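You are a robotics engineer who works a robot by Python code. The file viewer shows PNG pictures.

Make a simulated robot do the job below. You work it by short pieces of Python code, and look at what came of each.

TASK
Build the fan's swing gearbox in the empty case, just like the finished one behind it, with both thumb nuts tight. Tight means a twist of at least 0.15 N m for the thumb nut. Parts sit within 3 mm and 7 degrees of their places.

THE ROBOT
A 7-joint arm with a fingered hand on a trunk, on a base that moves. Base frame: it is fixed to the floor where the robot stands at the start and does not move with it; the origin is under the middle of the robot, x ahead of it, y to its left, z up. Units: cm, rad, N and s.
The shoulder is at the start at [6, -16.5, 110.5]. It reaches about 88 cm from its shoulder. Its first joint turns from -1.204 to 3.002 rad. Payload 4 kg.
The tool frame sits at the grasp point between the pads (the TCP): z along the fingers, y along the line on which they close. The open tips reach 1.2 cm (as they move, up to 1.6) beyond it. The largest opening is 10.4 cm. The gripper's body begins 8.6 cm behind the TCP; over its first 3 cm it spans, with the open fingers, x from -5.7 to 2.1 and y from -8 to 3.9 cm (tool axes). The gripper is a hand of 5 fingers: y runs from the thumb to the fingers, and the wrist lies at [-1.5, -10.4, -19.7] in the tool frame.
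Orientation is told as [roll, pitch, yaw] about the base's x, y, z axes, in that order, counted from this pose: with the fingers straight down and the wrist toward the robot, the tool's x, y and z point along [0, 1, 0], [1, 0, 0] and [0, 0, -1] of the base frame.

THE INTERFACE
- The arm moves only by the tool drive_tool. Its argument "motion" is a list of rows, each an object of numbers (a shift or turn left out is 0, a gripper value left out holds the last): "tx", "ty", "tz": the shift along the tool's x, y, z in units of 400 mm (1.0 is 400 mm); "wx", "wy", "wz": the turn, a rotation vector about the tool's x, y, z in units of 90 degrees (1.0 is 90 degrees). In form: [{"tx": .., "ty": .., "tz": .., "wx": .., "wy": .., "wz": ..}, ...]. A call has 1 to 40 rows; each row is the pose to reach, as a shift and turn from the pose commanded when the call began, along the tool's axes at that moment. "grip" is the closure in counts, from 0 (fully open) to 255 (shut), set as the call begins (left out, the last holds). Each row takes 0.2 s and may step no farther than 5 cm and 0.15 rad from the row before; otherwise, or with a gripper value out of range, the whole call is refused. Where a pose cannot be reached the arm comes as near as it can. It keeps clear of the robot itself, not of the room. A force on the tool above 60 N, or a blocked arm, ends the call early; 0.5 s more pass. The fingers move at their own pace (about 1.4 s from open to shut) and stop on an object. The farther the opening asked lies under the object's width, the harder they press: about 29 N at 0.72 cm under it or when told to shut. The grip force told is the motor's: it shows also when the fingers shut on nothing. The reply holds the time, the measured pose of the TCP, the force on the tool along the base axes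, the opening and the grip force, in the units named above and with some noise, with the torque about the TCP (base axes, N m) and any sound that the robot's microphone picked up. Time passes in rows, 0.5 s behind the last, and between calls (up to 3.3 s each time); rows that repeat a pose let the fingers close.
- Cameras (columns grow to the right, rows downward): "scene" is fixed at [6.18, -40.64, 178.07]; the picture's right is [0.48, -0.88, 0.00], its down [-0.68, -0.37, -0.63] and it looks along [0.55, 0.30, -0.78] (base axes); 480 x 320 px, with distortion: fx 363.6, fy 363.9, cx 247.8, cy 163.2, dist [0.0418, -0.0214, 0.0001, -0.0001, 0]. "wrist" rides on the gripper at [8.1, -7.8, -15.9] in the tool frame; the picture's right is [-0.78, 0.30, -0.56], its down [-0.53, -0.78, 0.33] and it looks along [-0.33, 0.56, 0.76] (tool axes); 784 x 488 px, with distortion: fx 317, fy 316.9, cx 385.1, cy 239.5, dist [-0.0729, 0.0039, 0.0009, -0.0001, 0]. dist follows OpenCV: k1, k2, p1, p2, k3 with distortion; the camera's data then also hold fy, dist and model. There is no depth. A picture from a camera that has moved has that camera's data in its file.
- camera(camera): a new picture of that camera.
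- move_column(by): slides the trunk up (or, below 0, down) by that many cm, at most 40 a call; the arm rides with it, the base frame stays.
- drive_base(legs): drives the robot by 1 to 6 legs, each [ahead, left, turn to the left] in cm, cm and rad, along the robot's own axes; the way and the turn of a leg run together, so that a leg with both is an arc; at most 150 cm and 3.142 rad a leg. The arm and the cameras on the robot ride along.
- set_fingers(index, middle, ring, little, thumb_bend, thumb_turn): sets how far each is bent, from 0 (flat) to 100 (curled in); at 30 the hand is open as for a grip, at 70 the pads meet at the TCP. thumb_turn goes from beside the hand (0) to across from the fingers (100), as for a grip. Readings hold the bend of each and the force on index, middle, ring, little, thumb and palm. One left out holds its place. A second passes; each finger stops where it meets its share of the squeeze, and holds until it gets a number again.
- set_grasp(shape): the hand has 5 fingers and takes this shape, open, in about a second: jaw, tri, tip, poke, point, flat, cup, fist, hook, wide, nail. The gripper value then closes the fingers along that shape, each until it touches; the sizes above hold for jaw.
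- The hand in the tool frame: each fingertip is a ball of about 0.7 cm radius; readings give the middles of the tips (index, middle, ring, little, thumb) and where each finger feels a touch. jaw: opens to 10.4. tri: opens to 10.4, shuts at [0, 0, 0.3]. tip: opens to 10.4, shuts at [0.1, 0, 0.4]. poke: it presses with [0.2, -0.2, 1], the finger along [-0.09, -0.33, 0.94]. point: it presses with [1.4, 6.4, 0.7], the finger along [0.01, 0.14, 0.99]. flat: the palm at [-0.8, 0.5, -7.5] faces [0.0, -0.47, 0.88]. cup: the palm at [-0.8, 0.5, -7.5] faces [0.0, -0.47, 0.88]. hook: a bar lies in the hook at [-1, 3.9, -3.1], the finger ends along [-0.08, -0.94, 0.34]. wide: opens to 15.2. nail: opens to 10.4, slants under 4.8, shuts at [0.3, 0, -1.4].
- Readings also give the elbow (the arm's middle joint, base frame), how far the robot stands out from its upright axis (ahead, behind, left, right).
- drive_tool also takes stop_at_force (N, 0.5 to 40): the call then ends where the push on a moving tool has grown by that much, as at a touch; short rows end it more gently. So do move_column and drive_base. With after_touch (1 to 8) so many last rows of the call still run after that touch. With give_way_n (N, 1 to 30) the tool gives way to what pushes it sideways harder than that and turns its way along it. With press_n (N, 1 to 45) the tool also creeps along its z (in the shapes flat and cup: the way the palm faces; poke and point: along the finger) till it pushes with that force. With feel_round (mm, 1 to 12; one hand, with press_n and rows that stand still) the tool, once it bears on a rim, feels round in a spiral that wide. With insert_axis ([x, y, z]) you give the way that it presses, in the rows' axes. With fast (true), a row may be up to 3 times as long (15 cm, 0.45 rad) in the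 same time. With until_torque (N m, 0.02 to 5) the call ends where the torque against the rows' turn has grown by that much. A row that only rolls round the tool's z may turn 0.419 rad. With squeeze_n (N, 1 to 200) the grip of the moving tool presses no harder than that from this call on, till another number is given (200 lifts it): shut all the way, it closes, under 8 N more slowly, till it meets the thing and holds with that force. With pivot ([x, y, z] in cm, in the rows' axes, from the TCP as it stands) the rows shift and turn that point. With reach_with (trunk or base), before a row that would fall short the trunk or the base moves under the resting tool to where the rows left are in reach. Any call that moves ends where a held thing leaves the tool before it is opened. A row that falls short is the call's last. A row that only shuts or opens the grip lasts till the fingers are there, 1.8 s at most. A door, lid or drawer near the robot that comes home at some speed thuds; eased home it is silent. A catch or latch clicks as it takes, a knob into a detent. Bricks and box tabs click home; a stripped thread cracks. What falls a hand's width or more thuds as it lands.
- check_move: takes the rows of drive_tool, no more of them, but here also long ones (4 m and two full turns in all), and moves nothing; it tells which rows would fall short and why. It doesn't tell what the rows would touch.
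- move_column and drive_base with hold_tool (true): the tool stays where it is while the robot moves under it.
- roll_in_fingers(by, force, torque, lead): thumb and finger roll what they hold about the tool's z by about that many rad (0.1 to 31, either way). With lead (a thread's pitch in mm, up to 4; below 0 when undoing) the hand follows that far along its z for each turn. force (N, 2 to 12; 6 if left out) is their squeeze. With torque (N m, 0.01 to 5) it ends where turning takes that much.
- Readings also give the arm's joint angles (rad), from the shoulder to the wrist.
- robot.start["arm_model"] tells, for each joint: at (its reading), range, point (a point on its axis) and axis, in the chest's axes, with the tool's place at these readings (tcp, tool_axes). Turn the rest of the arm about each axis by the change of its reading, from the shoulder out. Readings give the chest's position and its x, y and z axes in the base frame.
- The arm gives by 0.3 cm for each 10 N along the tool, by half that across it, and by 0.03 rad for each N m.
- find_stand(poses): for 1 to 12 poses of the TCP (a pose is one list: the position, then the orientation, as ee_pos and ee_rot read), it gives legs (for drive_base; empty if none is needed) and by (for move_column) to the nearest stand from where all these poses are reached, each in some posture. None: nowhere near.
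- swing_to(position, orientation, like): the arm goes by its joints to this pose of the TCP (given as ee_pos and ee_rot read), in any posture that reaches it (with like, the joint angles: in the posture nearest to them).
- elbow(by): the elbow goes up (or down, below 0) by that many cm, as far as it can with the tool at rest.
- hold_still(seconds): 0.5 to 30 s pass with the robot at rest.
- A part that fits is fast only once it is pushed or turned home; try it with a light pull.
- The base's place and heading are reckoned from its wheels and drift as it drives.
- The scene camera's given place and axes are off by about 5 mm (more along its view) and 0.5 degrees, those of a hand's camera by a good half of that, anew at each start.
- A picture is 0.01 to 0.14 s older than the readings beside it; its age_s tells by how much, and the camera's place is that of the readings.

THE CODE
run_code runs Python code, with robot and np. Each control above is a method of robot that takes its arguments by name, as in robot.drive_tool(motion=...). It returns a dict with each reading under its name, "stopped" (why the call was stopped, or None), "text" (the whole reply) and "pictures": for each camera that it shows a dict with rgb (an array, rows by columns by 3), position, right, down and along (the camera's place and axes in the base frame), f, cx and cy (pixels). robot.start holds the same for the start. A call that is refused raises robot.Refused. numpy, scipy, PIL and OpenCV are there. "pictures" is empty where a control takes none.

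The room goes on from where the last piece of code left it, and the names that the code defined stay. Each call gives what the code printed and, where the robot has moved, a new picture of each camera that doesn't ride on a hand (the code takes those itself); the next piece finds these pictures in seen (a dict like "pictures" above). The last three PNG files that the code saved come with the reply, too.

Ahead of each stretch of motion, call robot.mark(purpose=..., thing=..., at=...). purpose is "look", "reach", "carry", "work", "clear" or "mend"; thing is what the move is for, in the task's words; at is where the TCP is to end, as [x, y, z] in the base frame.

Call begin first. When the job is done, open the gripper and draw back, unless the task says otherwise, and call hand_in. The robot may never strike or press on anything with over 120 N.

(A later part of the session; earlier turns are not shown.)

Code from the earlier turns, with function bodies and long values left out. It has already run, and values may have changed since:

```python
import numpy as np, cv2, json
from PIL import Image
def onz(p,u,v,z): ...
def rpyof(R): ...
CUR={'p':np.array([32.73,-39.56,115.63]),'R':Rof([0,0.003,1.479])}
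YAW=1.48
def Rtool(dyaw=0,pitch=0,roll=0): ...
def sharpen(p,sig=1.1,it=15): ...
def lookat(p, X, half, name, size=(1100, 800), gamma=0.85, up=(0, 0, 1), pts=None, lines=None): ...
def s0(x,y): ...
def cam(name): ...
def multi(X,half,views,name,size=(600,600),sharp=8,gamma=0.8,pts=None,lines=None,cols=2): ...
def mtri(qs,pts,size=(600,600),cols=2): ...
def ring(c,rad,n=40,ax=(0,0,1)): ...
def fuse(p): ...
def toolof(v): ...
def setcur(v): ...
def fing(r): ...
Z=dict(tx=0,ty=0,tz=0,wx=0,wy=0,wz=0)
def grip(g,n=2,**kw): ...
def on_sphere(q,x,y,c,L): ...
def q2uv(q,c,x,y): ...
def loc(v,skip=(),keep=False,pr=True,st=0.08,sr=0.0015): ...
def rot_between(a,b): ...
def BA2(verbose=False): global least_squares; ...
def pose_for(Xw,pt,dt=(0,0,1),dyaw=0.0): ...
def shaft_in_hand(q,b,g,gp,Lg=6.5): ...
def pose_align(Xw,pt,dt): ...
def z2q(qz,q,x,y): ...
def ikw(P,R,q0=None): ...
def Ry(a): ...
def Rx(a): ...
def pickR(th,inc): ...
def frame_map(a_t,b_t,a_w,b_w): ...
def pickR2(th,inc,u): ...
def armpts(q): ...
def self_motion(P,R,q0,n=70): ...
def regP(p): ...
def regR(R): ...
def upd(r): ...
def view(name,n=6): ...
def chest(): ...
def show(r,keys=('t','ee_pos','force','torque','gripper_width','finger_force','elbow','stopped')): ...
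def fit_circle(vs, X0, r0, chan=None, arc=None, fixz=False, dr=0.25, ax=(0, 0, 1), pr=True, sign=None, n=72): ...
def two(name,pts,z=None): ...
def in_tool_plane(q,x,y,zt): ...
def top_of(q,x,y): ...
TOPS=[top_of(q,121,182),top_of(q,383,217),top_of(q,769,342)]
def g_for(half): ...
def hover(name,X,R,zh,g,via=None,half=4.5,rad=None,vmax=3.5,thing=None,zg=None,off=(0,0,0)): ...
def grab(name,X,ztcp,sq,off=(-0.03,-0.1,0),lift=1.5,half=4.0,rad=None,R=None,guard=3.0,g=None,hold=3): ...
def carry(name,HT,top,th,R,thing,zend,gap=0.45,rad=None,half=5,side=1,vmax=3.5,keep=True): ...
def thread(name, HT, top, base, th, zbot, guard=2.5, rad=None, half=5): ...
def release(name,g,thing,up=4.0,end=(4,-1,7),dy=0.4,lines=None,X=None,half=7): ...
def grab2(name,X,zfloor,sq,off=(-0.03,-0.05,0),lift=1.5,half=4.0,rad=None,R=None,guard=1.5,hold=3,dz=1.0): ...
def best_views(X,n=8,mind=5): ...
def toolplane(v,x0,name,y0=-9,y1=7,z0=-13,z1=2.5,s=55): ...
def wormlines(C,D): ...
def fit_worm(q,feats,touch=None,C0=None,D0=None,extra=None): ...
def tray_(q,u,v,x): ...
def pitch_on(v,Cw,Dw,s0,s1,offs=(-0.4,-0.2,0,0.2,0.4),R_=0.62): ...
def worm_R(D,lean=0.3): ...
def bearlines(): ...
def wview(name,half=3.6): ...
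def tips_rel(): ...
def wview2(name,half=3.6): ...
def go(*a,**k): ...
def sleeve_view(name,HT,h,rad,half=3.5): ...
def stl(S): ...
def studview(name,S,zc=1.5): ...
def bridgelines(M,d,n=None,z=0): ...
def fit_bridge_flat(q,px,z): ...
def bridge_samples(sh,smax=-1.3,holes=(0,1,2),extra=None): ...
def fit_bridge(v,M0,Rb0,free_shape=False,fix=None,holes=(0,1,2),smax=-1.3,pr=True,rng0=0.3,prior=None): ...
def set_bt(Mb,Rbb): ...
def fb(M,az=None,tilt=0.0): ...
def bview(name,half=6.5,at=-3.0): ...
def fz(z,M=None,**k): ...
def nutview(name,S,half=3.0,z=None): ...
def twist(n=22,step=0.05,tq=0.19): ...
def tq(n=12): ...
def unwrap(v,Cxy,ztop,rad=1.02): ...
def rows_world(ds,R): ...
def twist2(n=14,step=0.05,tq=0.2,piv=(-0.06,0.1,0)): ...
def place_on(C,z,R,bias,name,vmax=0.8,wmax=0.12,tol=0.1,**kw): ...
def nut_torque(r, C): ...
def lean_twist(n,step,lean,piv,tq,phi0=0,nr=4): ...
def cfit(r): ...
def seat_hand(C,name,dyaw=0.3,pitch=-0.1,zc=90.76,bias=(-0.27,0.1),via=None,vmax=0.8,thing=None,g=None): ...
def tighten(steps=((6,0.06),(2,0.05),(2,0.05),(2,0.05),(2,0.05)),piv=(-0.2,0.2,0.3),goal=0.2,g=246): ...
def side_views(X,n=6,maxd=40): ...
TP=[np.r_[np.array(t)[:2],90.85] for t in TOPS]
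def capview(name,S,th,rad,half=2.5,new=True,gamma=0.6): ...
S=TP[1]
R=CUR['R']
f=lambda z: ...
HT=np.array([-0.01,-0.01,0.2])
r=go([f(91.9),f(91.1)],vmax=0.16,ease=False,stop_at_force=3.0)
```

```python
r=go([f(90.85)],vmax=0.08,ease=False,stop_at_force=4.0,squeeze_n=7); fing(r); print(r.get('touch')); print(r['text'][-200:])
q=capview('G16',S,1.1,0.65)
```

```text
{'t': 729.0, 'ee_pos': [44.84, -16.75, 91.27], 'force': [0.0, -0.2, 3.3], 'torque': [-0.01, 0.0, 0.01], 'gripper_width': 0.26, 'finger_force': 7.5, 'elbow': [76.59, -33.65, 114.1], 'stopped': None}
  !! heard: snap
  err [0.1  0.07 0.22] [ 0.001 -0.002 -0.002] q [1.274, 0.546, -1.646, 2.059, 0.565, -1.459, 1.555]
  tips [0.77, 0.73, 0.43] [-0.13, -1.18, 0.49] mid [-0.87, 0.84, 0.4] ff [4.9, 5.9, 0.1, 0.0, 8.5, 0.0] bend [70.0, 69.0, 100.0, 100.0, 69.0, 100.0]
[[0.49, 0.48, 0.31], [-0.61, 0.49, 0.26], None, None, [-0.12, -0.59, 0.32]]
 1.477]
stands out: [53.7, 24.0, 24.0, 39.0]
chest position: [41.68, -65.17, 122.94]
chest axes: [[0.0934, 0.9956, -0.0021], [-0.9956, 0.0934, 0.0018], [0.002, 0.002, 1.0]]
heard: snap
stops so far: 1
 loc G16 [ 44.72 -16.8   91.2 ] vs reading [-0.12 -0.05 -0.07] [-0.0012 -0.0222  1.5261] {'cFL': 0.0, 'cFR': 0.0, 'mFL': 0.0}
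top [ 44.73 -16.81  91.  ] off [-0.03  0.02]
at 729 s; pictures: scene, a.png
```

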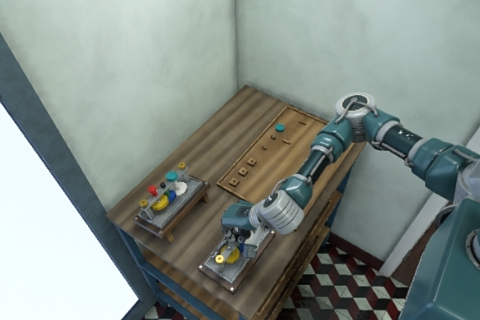

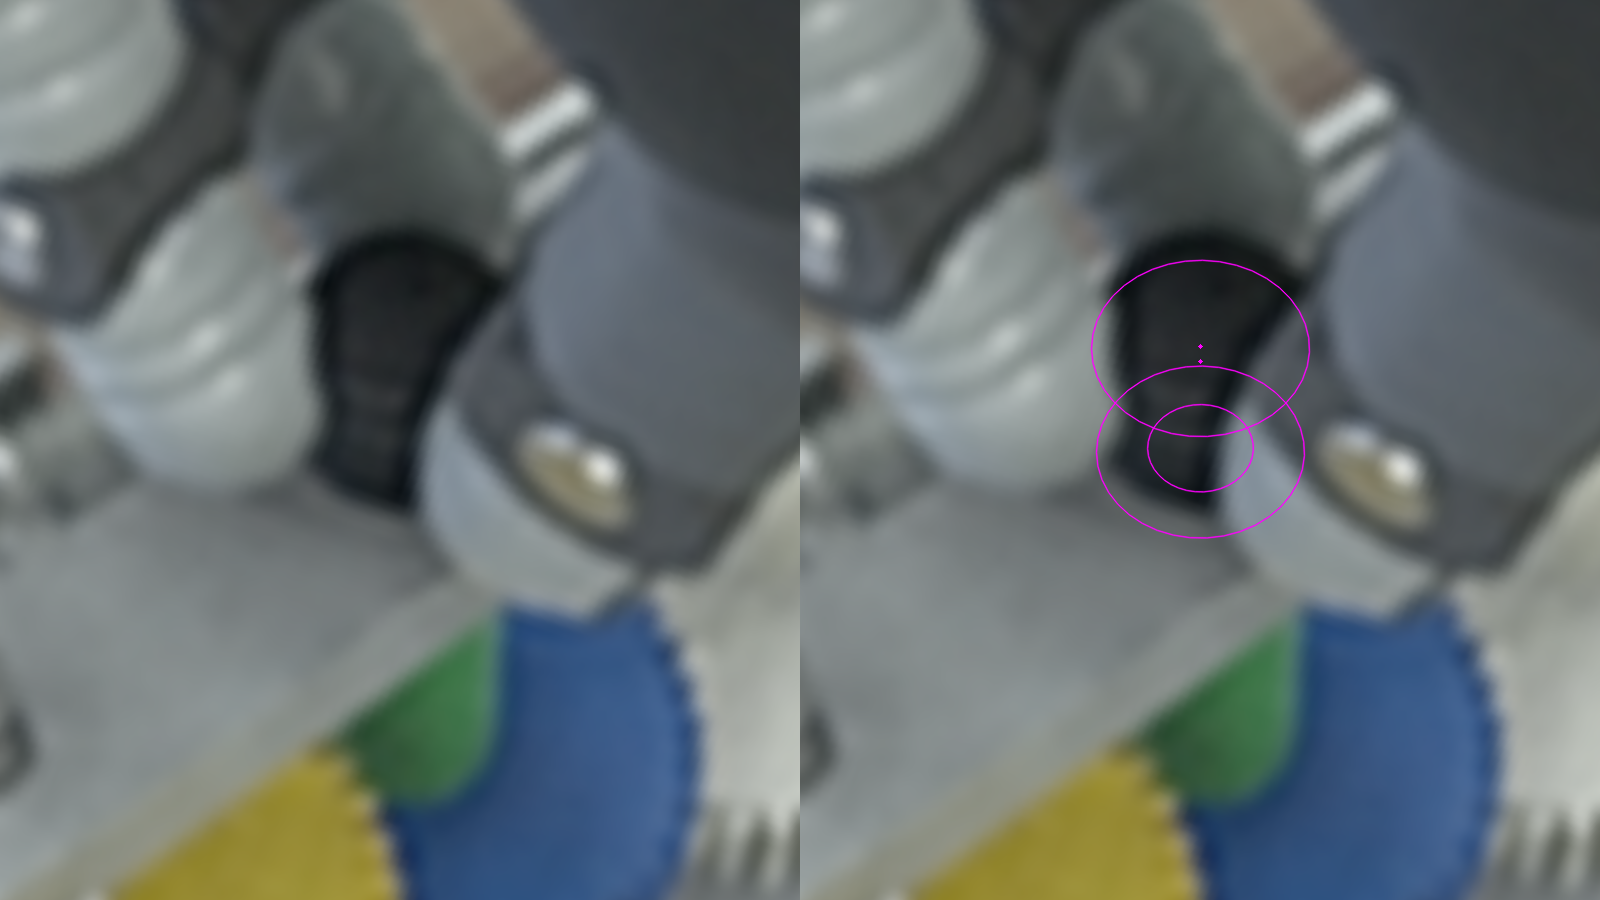

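```python
Xt=np.array([51.3,7.0,94.7])
sv=side_views(Xt,60,60); print(sv)
qm=multi([51.3,7.0,95.0],5,['B','E30','H10','F12','F9','D3'],'a.png',(600,600),gamma=0.8,cols=3)
```

```text
[('J7', np.float64(24.7), 21, 113), ('J1', np.float64(29.1), 15, 140), ('B', np.float64(30.8), 23, 75), ('D4', np.float64(35.3), 15, 65), ('D3', np.float64(35.7), 16, 65), ('D2', np.float64(35.7), 17, 65), ('H5', np.float64(36.4), 14, 62), ('H10', np.float64(37.1), 10, 63), ('H4', np.float64(36.4), 15, 62), ('H9', np.float64(37.1), 10, 63), ('H3', np.float64(36.5), 14, 62), ('F9', np.float64(35.7), 19, 87), ('H2', np.float64(36.4), 16, 62), ('H2b', np.float64(36.4), 16, 62), ('H6', np.float64(36.5), 15, 62), ('F10', np.float64(35.7), 19, 87), ('F8', np.float64(35.6), 20, 80), ('F13', np.float64(34.9), 23, 75), ('F7', np.float64(35.7), 20, 80), ('H8', np.float64(37.3), 11, 63), ('N4', np.float64(36.9), 15, 73), ('D1', np.float64(36.2), 18, 65), ('V4', np.float64(37.1), 15, 62), ('F11', np.float64(36.3), 19, 82), ('R2', np.float64(37.4), 13, 69), ('H7', np.float64(37.4), 13, 62), ('Y4', np.float64(37.2), 15, 73), ('F6', np.float64(36.0), 21, 80), ('H1', np.float64(37.1), 16, 62), ('G16', np.float64(36.6), 19, 65), ('Z4', np.float64(37.7), 13, 80), ('P2', np.float64(37.5), 14, 68), ('E30', np.float64(36.5), 19, 46), ('G15', np.float64(36.6), 19, 65), ('L6', np.float64(36.9), 18, 78), ('F5', np.float64(36.0), 22, 80), ('F4', np.float64(36.0), 22, 80), ('I5', np.float64(37.6), 14, 60), ('X4', np.float64(37.3), 16, 70), ('I4', np.float64(37.9), 15, 60), ('G14', np.float64(36.8), 20, 65), ('G13', np.float64(36.7), 20, 65), ('E19', np.float64(37.4), 18, 48), ('I3', np.float64(38.0), 16, 60), ('U5', np.float64(35.8), 25, 50), ('Z5', np.float64(35.6), 26, 80), ('E18', np.float64(37.7), 18, 47), ('E25',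 np.float64(37.9), 18, 50), ('L5', np.float64(37.5), 20, 78), ('E15', np.float64(37.0), 22, 44), ('A7', np.float64(39.1), 13, 62), ('E31', np.float64(37.4), 22, 45), ('H11', np.float64(36.7), 24, 68), ('B5', np.float64(36.3), 26, 86), ('E27', np.float64(38.8), 18, 57), ('E11', np.float64(39.2), 17, 57), ('Y5', np.float64(37.8), 23, 75), ('V3', np.float64(38.8), 20, 62), ('E6', np.float64(39.5), 17, 56), ('E12', np.float64(39.4), 17, 57)]
at 729 s; pictures: a.png
```

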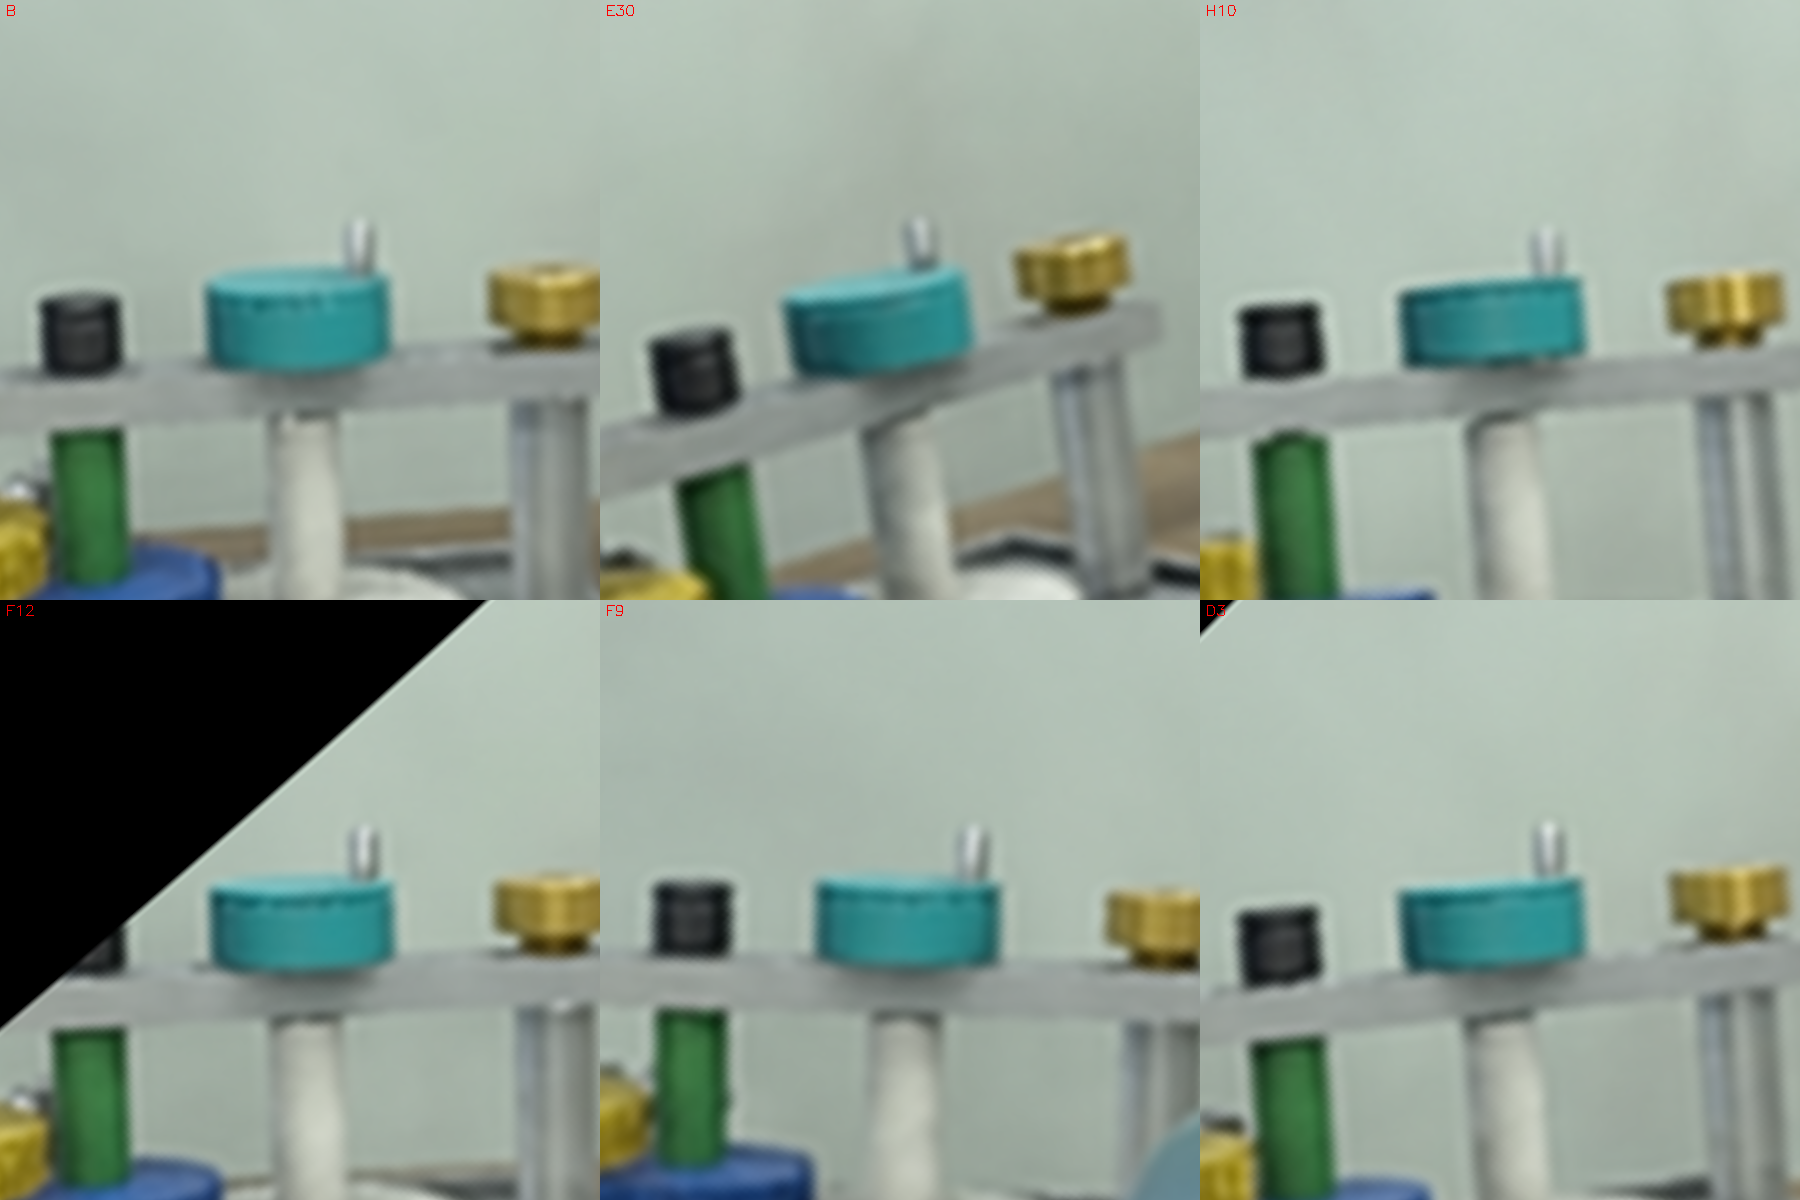

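```python
qm=multi([48.5,7.3,94.6],9.5,['J1','J7','B','E30'],'a.png',(950,500),gamma=0.8,cols=2)
Xc=np.array([92.86,-7.8,84.1])
qt=multi(Xc,3,['F1','F2','Q3','L3','O1','I1'],'b.png',(500,500),gamma=0.7,cols=3,lines=[ring(Xc,1.55),ring(Xc-[0,0,1.28],1.55)])
```

```text
at 729 s; pictures: a.png, b.png
```

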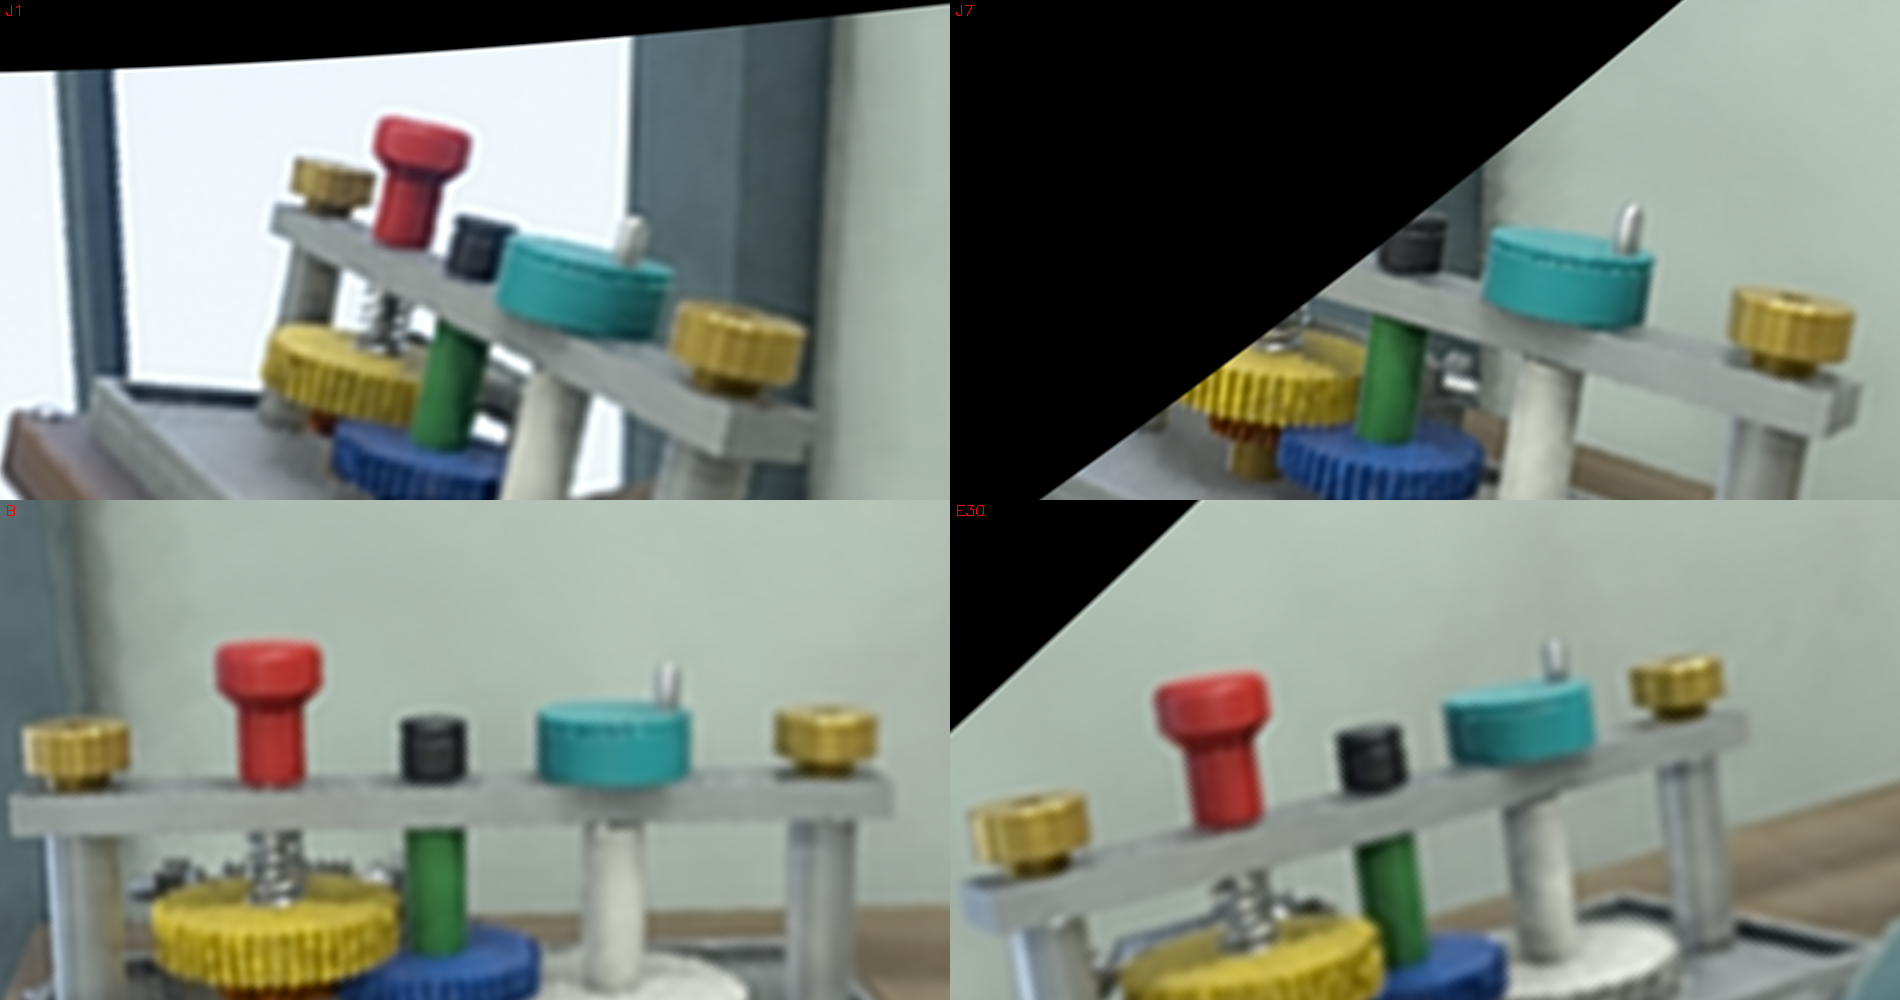

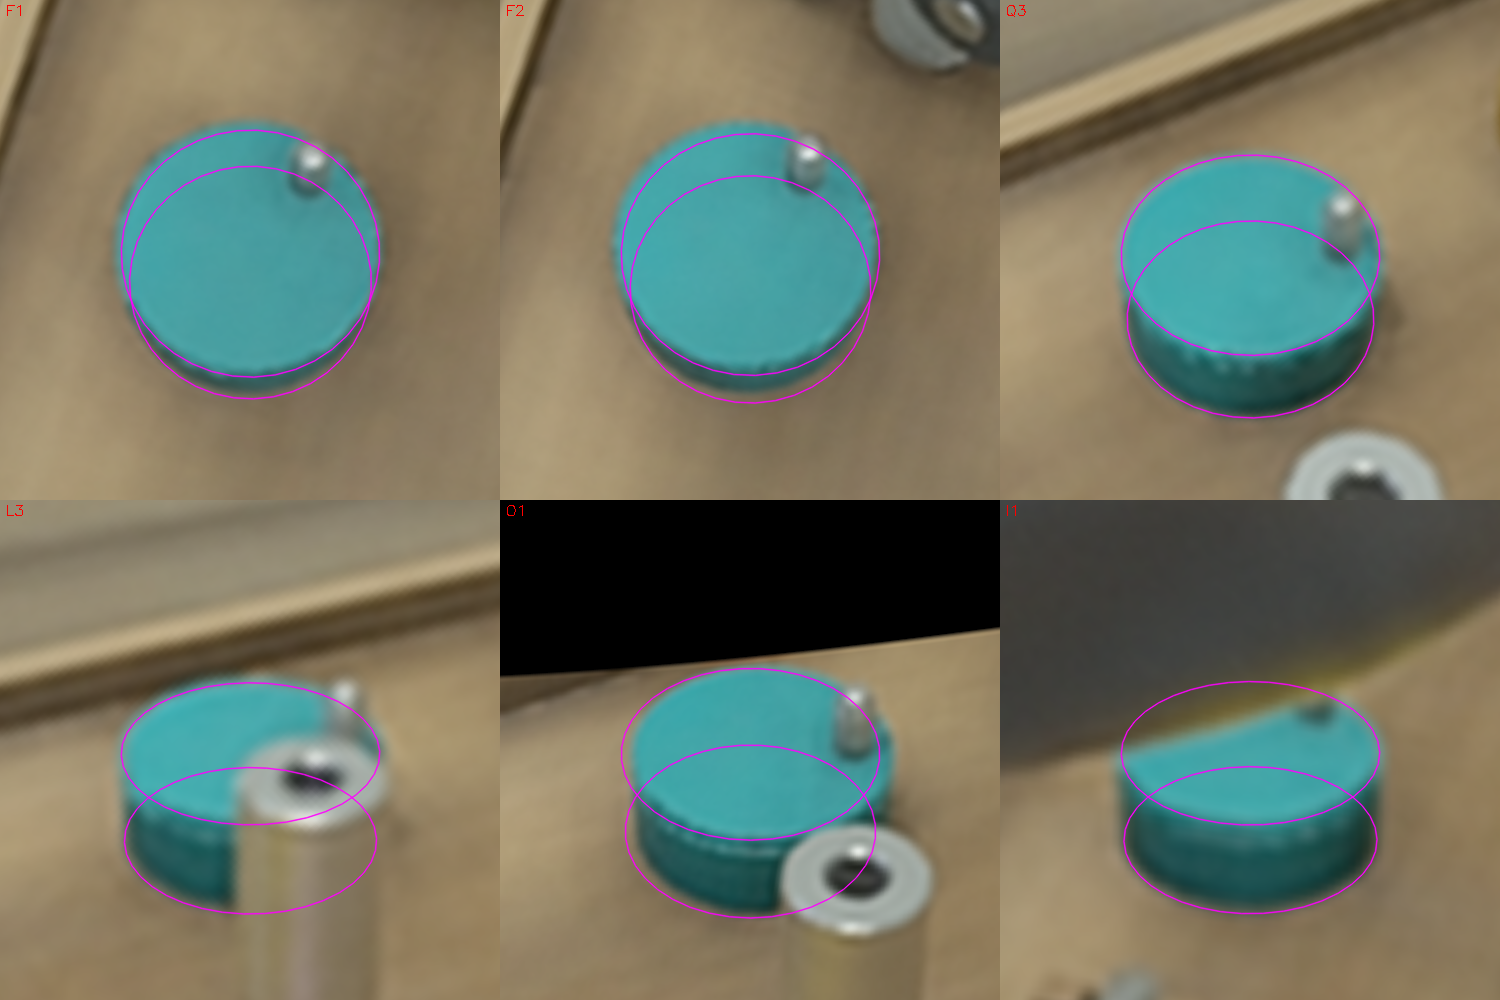

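```python
S2=(950,500)
pin,e1=mtri(qm,[(628,262),(1627,251),(668,709),(1555,681)],S2,2)
ctr,e2=mtri(qm,[(588,255),(1572,245),(614,711),(1518,693)],S2,2)
nr,e3=mtri(qm,[(742,311),(1794,296),(827,711),(1677,663)],S2,2)
nl,e4=mtri(qm,[(335,166),(77,723),(1028,801)],S2,2)
print(pin,e1,ctr,e2,nr,e3,nl,e4)
u=(nr-nl)/np.linalg.norm(nr-nl); d=pin-ctr; print('row az',np.degrees(np.arctan2(u[1],u[0])),'pin az',np.degrees(np.arctan2(d[1],d[0])),'len',np.linalg.norm(d),d)
for v,(cx,cy),(px,py) in (('F1',(247,246),(308,179)),('F2',(245,246),(304,176)),('Q3',(252,254),(342,246)),('O1',(261,250),(355,243))):
    a=onz(qt[v],cx,cy,84.1); b=onz(qt[v],px,py,84.1); d=b-a; print(v,np.round(a,2),np.round(np.degrees(np.arctan2(d[1],d[0])),1),np.round(np.linalg.norm(d),2))
```

```text
[52.55511006  7.71024748 95.10140427] 2.9 [51.45015312  7.72599731 95.05488261] 1.8 [55.81304388  7.18480727 95.01111076] 3.4 [40.65953832  9.02719947 94.9848975 ] 2.9
row az -6.932106898367789 pin az -0.8166269280242219 len 1.1060479941107604 [ 1.10495694 -0.01574983  0.04652166]
F1 [92.9  -7.76 84.1 ] -33.2 1.13
F2 [92.9  -7.73 84.1 ] -31.1 1.17
Q3 [92.84 -7.86 84.1 ] -29.5 1.09
O1 [92.97 -7.88 84.1 ] -28.3 1.14
at 729 s; pictures: none, as the robot has not moved
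```

```python
robot.mark(purpose='clear',thing='the black cap',at=np.round(CUR['p']+[0.5,0,3],1).tolist())
r=robot.drive_tool(motion=[Z]*2,grip=g_for(2.0)); upd(r); show(r); setcur
p=view('G17',8); loc('G17')
lookat(sharpen(cam('G17'),1,6),np.r_[TP[1][:2],90.6],2.5,'b.png',(800,800),0.65,pts=[np.r_[TP[1][:2],91.15]],lines=[ring(np.r_[TP[1][:2],91.15],0.65),ring(np.r_[TP[1][:2],90.05],0.65)])
Xc=np.array([92.9,-7.78,84.1]); R=Rtool(-0.45,-0.025)
q=hover('G18',Xc,R,86.6,g_for(3.0),via=[(CUR['p']+[0,0,2.5],CUR['R']),(CUR['p']+[4,0,4.2],CUR['R'])],half=4.0,rad=1.57,thing='the teal crank',zg=84.1,off=(0,-0.1,0))
```

```text
{'t': 730.6, 'ee_pos': [44.85, -16.91, 91.06], 'force': [0.5, -0.8, -0.5], 'torque': [-0.02, 0.0, 0.01], 'gripper_width': 2.75, 'finger_force': 0.0, 'elbow': [77.16, -33.79, 113.98], 'stopped': None}
 loc G17 [ 44.73 -16.83  91.03] vs reading [-0.12  0.08 -0.03] [-0.0016 -0.0209  1.5262] {'cFL': 0.1, 'cFR': 0.1, 'mFL': 0.1}
{'t': 735.2, 'ee_pos': [92.97, -7.86, 86.82], 'force': [0.7, 0.1, -0.7], 'torque': [0.03, -0.01, 0.02], 'gripper_width': 4.45, 'finger_force': 0.0, 'elbow': [89.48, -48.11, 117.55], 'stopped': None}
  err [ 0.02 -0.17  0.22] [ 0.005 -0.002 -0.004] q [1.239, 1.124, -1.6, 1.312, 0.913, -0.742, 1.004]
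  tips [0.87, 2.97, 0.32] [-0.07, -3.01, 0.28] mid [-0.9, 2.98, 0.44] ff [0.0, 0.0, 0.0, 0.0, 0.1, 0.1] bend [53.0, 52.0, 95.0, 96.0, 54.0, 100.0]
 loc G18 no landmarks [93.   -7.8  86.77]
at 735 s; pictures: scene, b.png, a.png
```

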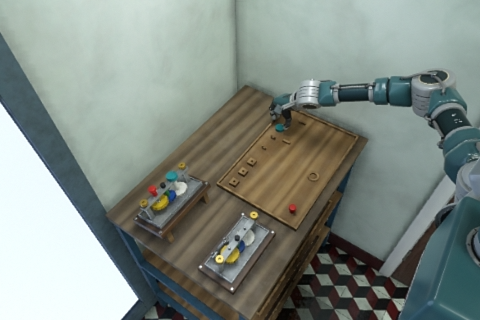

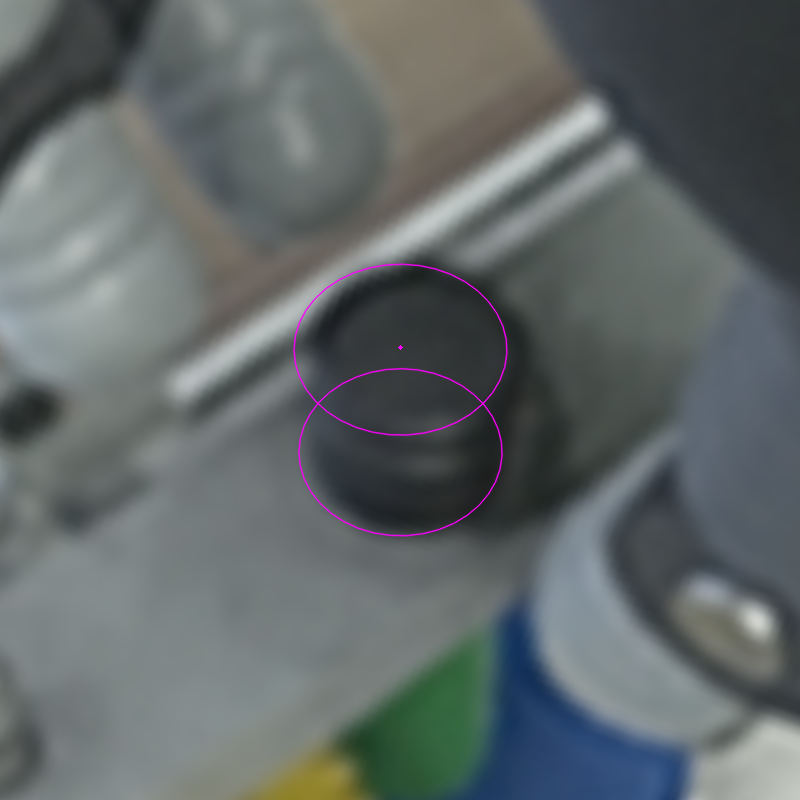

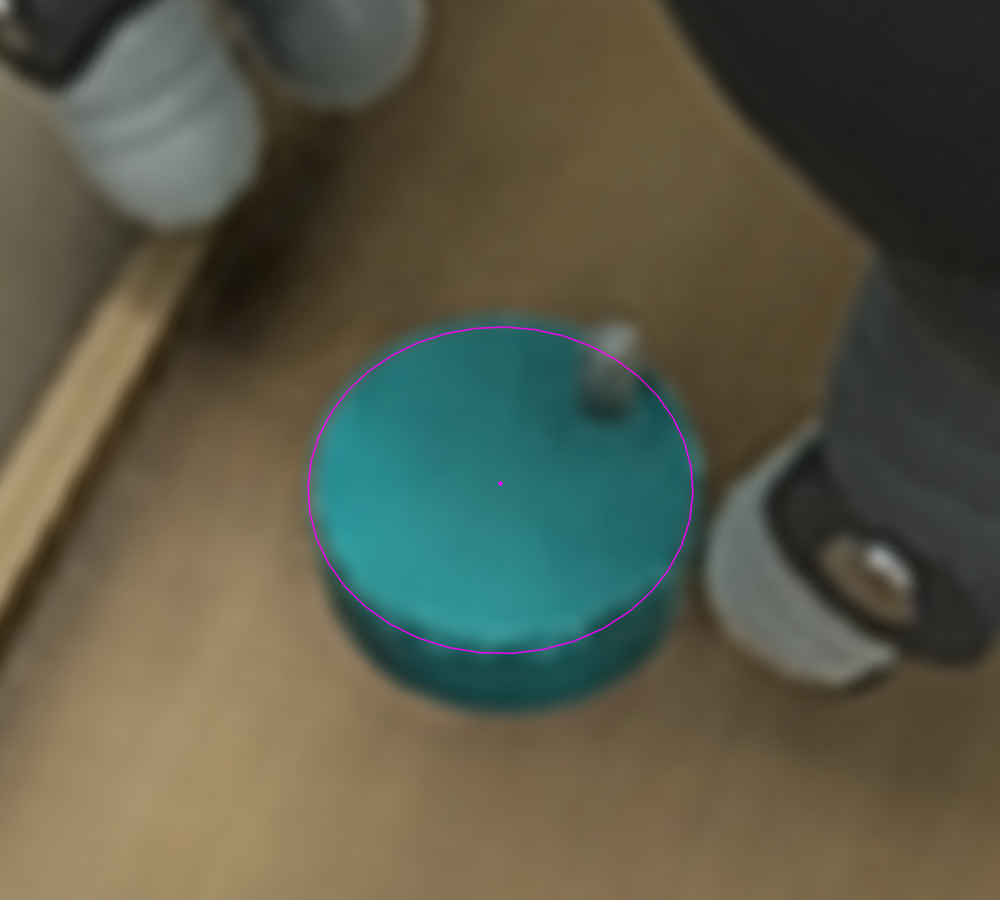

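```python
Xc=onz(q,508,477,84.1); print(Xc)
a=onz(q,10,660,82.82); b=onz(q,205,285,82.82); print(a,b)
R=CUR['R']; G=np.r_[Xc[:2],84.15]-R@np.array([0,-0.1,0])
n=np.cross(b-a,[0,0,1]); n/=np.linalg.norm(n)
for i in (0,1,4): print(i,np.round(G+R@np.array(CUR['r']['fingertips'][i]),2),'to rim',np.round((G+R@np.array(CUR['r']['fingertips'][i])-a)@n,2))
qq=lookat(sharpen(cam('G18'),1,6),Xc,9,'a.png',(1000,900),0.7,lines=[ring(np.r_[(G+R@np.array(CUR['r']['fingertips'][i]))[:2],82.82],0.8) for i in (0,1,4)])
```

```text
[92.97431592 -7.82766934 84.1       ]
[90.9130605  -4.06191536 82.82      ] [95.04119872 -4.38817035 82.82      ]
0 [93.82 -4.74 83.92] to rim 0.45
1 [95.34 -5.65 83.8 ] to rim 1.23
4 [ 91.53 -10.35  83.78] to rim 6.21
at 735 s; pictures: a.png
```

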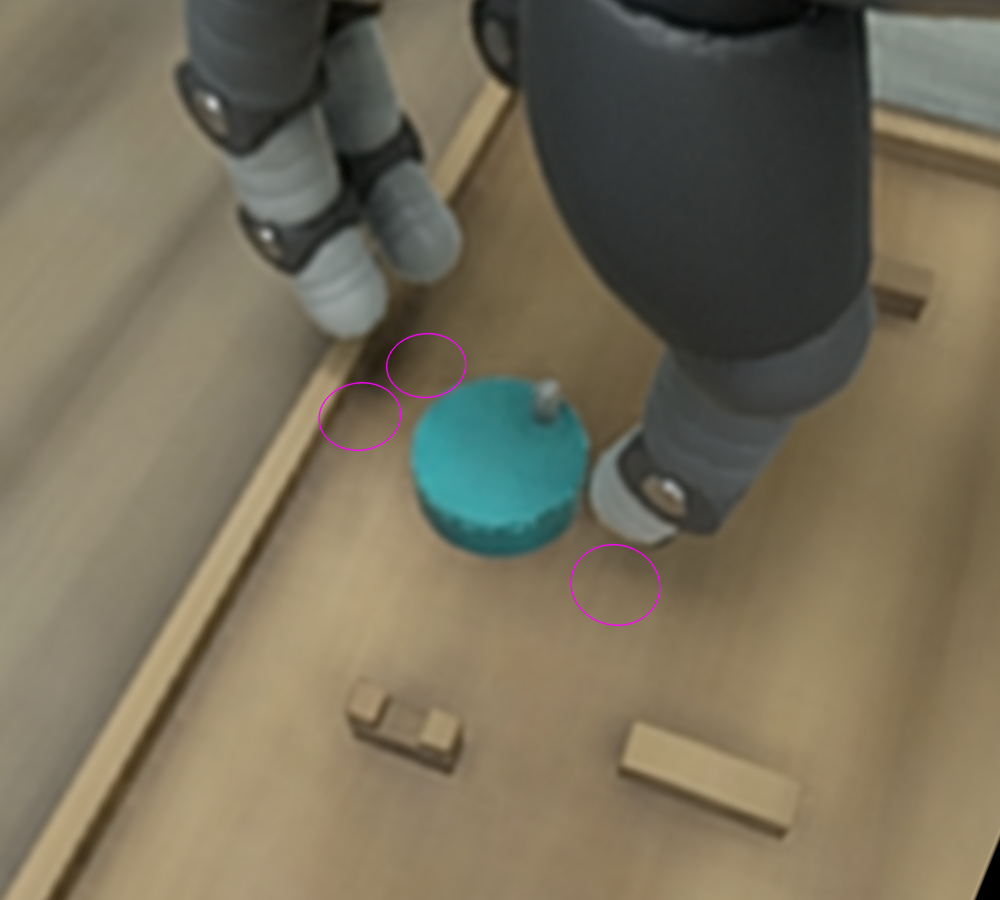

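```python
R=Rtool(-0.72,-0.025); G=np.r_[Xc[:2],84.17]-R@np.array([0,0.02,0])
print('index to rim',(G+R@np.array([0.87,2.55,0.35])-a)@n)
r=go([(G+[0,0,1.7],R),(G+[0,0,0.8],R),(G,R)],vmax=0.5,wmax=0.12,stop_at_force=3.0,grip=g_for(2.55)); fing(r); print(r.get('touch'))
p=view('G19',8); loc('G19'); c=cam('G19')
q=lookat(sharpen(c,1,6),Xc,4,'a.png',(900,900),0.65,pts=[Xc],lines=[ring(Xc,1.58),ring(Xc-[0,0,1.28],1.58)])
print('crank in tool',np.round(CUR['R'].T@(Xc-CUR['p']),2))
```

```text
index to rim 1.1222692657196716
{'t': 736.9, 'ee_pos': [92.95, -7.79, 84.06], 'force': [-0.7, 0.6, -0.4], 'torque': [0.02, -0.01, 0.02], 'gripper_width': 3.83, 'finger_force': 0.1, 'elbow': [88.05, -46.34, 115.8], 'stopped': None}
  err [-0.01  0.05 -0.11] [-0.003  0.004  0.004] q [1.185, 1.044, -1.576, 1.271, 0.773, -0.899, 1.326]
  tips [0.79, 2.59, 0.27] [0.04, -2.72, 0.29] mid [-0.9, 2.58, 0.37] ff [0.1, 0.1, 0.0, 0.0, 0.1, 0.1] bend [56.0, 56.0, 95.0, 96.0, 56.0, 100.0]
None
 loc G19 no landmarks [92.93 -7.86 84.07]
crank in tool [-0.01  0.05 -0.03]
at 737 s; pictures: scene, a.png
```

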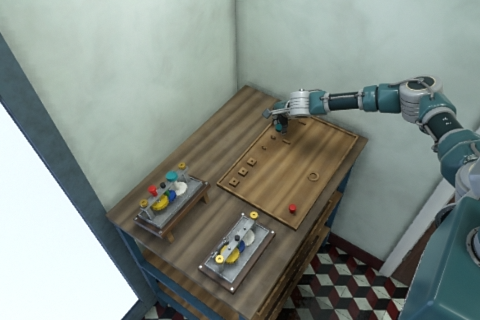

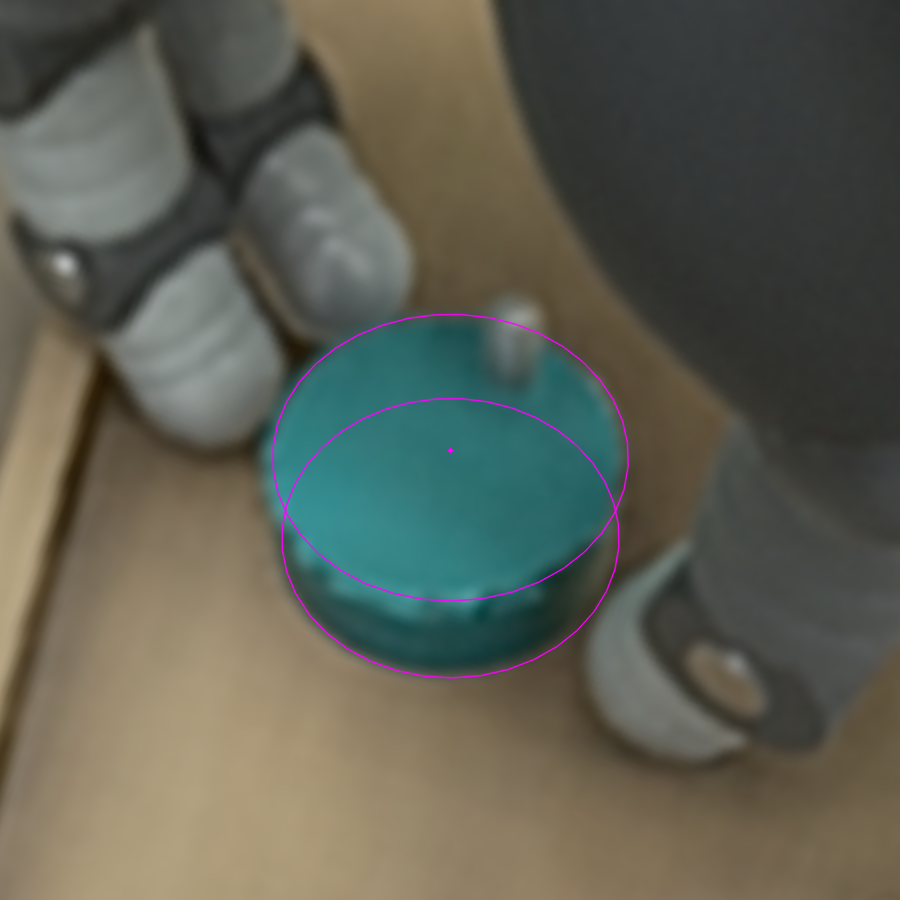

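```python
r=robot.drive_tool(motion=[Z]*3,grip=255,squeeze_n=7); upd(r); show(r); fing(r); print(r.get('touch'))
r=go([(CUR['p']+[0,-0.15,1.8],CUR['R'])],vmax=0.8,quiet=True); fing(r); print(r.get('touch'),r['stopped'])
p=view('G20',12); loc('G20'); c=cam('G20')
HT=np.array([0.0,-0.1,0.0]); Hw=CUR['p']+CUR['R']@HT
q=lookat(sharpen(c,1,6),Hw,3,'a.png',(1000,1000),0.6,pts=[Hw],lines=[ring(Hw,1.58),ring(Hw-[0,0,1.25],1.58)])
```

```text
{'t': 738.4, 'ee_pos': [92.94, -7.77, 84.09], 'force': [-0.8, -0.4, 0.7], 'torque': [-0.02, 0.01, 0.04], 'gripper_width': 2.83, 'finger_force': 7.1, 'elbow': [88.1, -46.28, 115.9], 'stopped': None}
  tips [0.77, 2.07, 0.43] [0.11, -1.91, 0.2] mid [-0.97, 2.01, 0.42] ff [2.9, 3.0, 0.0, 0.0, 5.6, 0.0] bend [59.0, 60.0, 98.0, 100.0, 59.0, 100.0]
[[0.57, 1.64, 0.28], [-0.5, 1.59, 0.29], None, None, [-0.01, -1.39, 0.21]]
  tips [0.77, 2.07, 0.43] [0.06, -1.98, 0.18] mid [-0.97, 2.01, 0.42] ff [2.9, 3.1, 0.0, 0.0, 5.7, 0.1] bend [59.0, 60.0, 100.0, 100.0, 59.0, 100.0]
[[0.68, 1.63, 0.3], [-0.66, 1.57, 0.31], None, None, [-0.04, -1.44, 0.26]] None
 loc G20 no landmarks [92.88 -7.93 85.91]
at 740 s; pictures: scene, a.png
```

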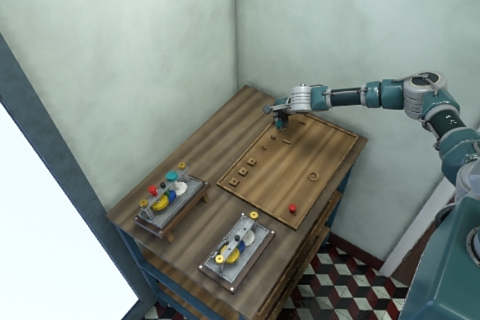

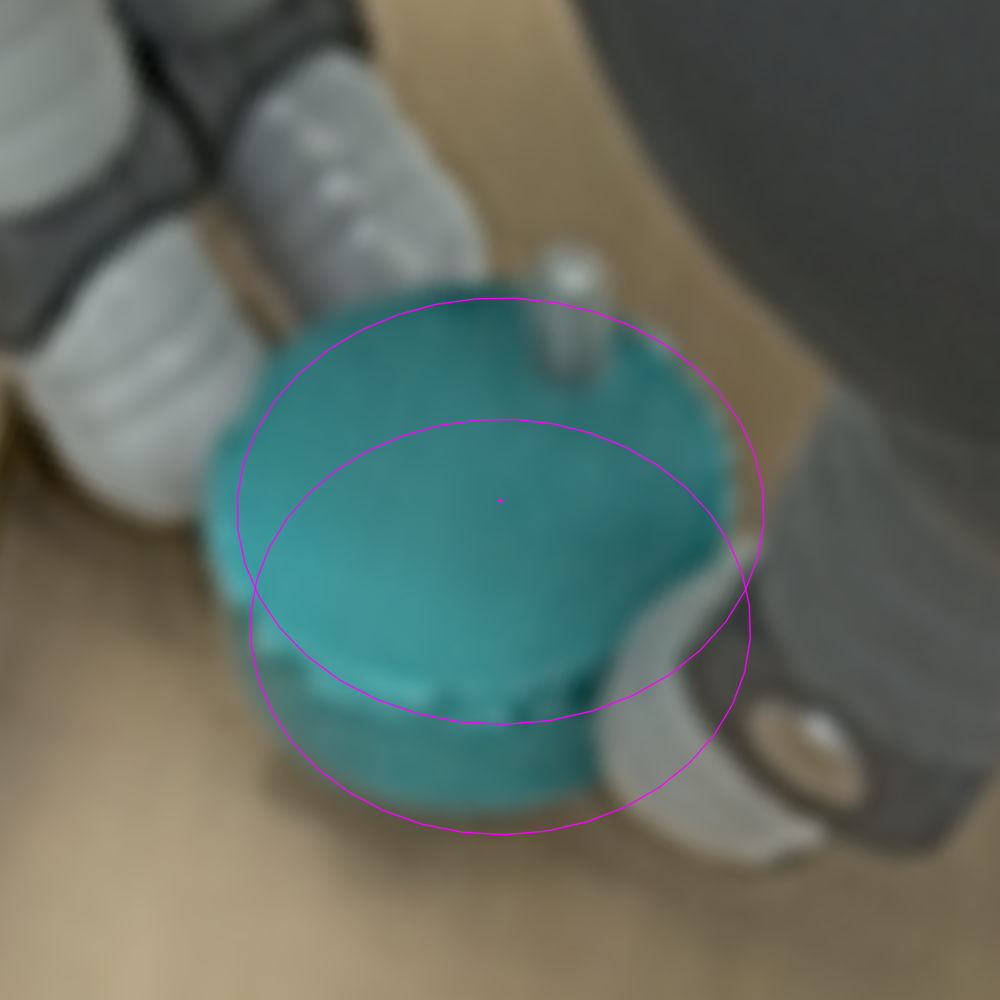

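```python
HT=in_tool_plane(q,469,483,0.0); PN=in_tool_plane(q,571,362,0.0); d=CUR['R']@(PN-HT); az0=np.arctan2(d[1],d[0]); print(HT,PN,np.degrees(az0),np.linalg.norm(d))
dy=rpyof(CUR['R'])[2]-YAW+(-0.125+np.radians(3)-az0); print('dyaw',dy)
CUR['thing']='the teal crank'; S=TP[2]
q=carry('G21',HT,S,1.27,Rtool(dy,-0.025),'the teal crank',91.3,gap=0.45,rad=1.58)
q=capview('G21',S,1.27,1.58,half=3.2,new=False)
```

```text
[0.04500447 0.11929434 0.        ] [-1.05447679  0.33446382  0.        ] -34.96751546630698 1.1203378724907573
dyaw -0.17506319769454293
{'t': 743.8, 'ee_pos': [48.44, -17.13, 92.42], 'force': [-0.5, -0.1, -0.9], 'torque': [0.02, 0.04, 0.01], 'gripper_width': 2.64, 'finger_force': 7.3, 'elbow': [77.79, -34.2, 114.85], 'stopped': None}
  err [-0.02  0.25 -0.25] [ 0.    -0.009 -0.009] q [1.269, 0.579, -1.628, 2.089, 0.572, -1.613, 1.714]
  tips [0.77, 2.07, 0.43] [0.01, -2.11, 0.3] mid [-0.97, 2.01, 0.42] ff [2.4, 2.8, 0.1, 0.0, 4.8, 0.0] bend [60.0, 60.0, 100.0, 100.0, 60.0, 100.0]
[[0.54, 1.6, 0.3], [-0.64, 1.58, 0.27], None, None, [0.03, -1.39, 0.25]]
 loc G21 [ 48.34 -17.09  92.41] vs reading [-0.1   0.04 -0.01] [-0.0056 -0.0285  1.2975] {'cFL': 0.0, 'mFR': 0.6, 'mFL': 0.1}
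hole top [ 48.33 -16.97  92.41] target [ 48.45 -17.25  90.85]
top [ 48.33 -16.97  92.41] off [-0.12  0.29]
at 744 s; pictures: scene, a.png
```

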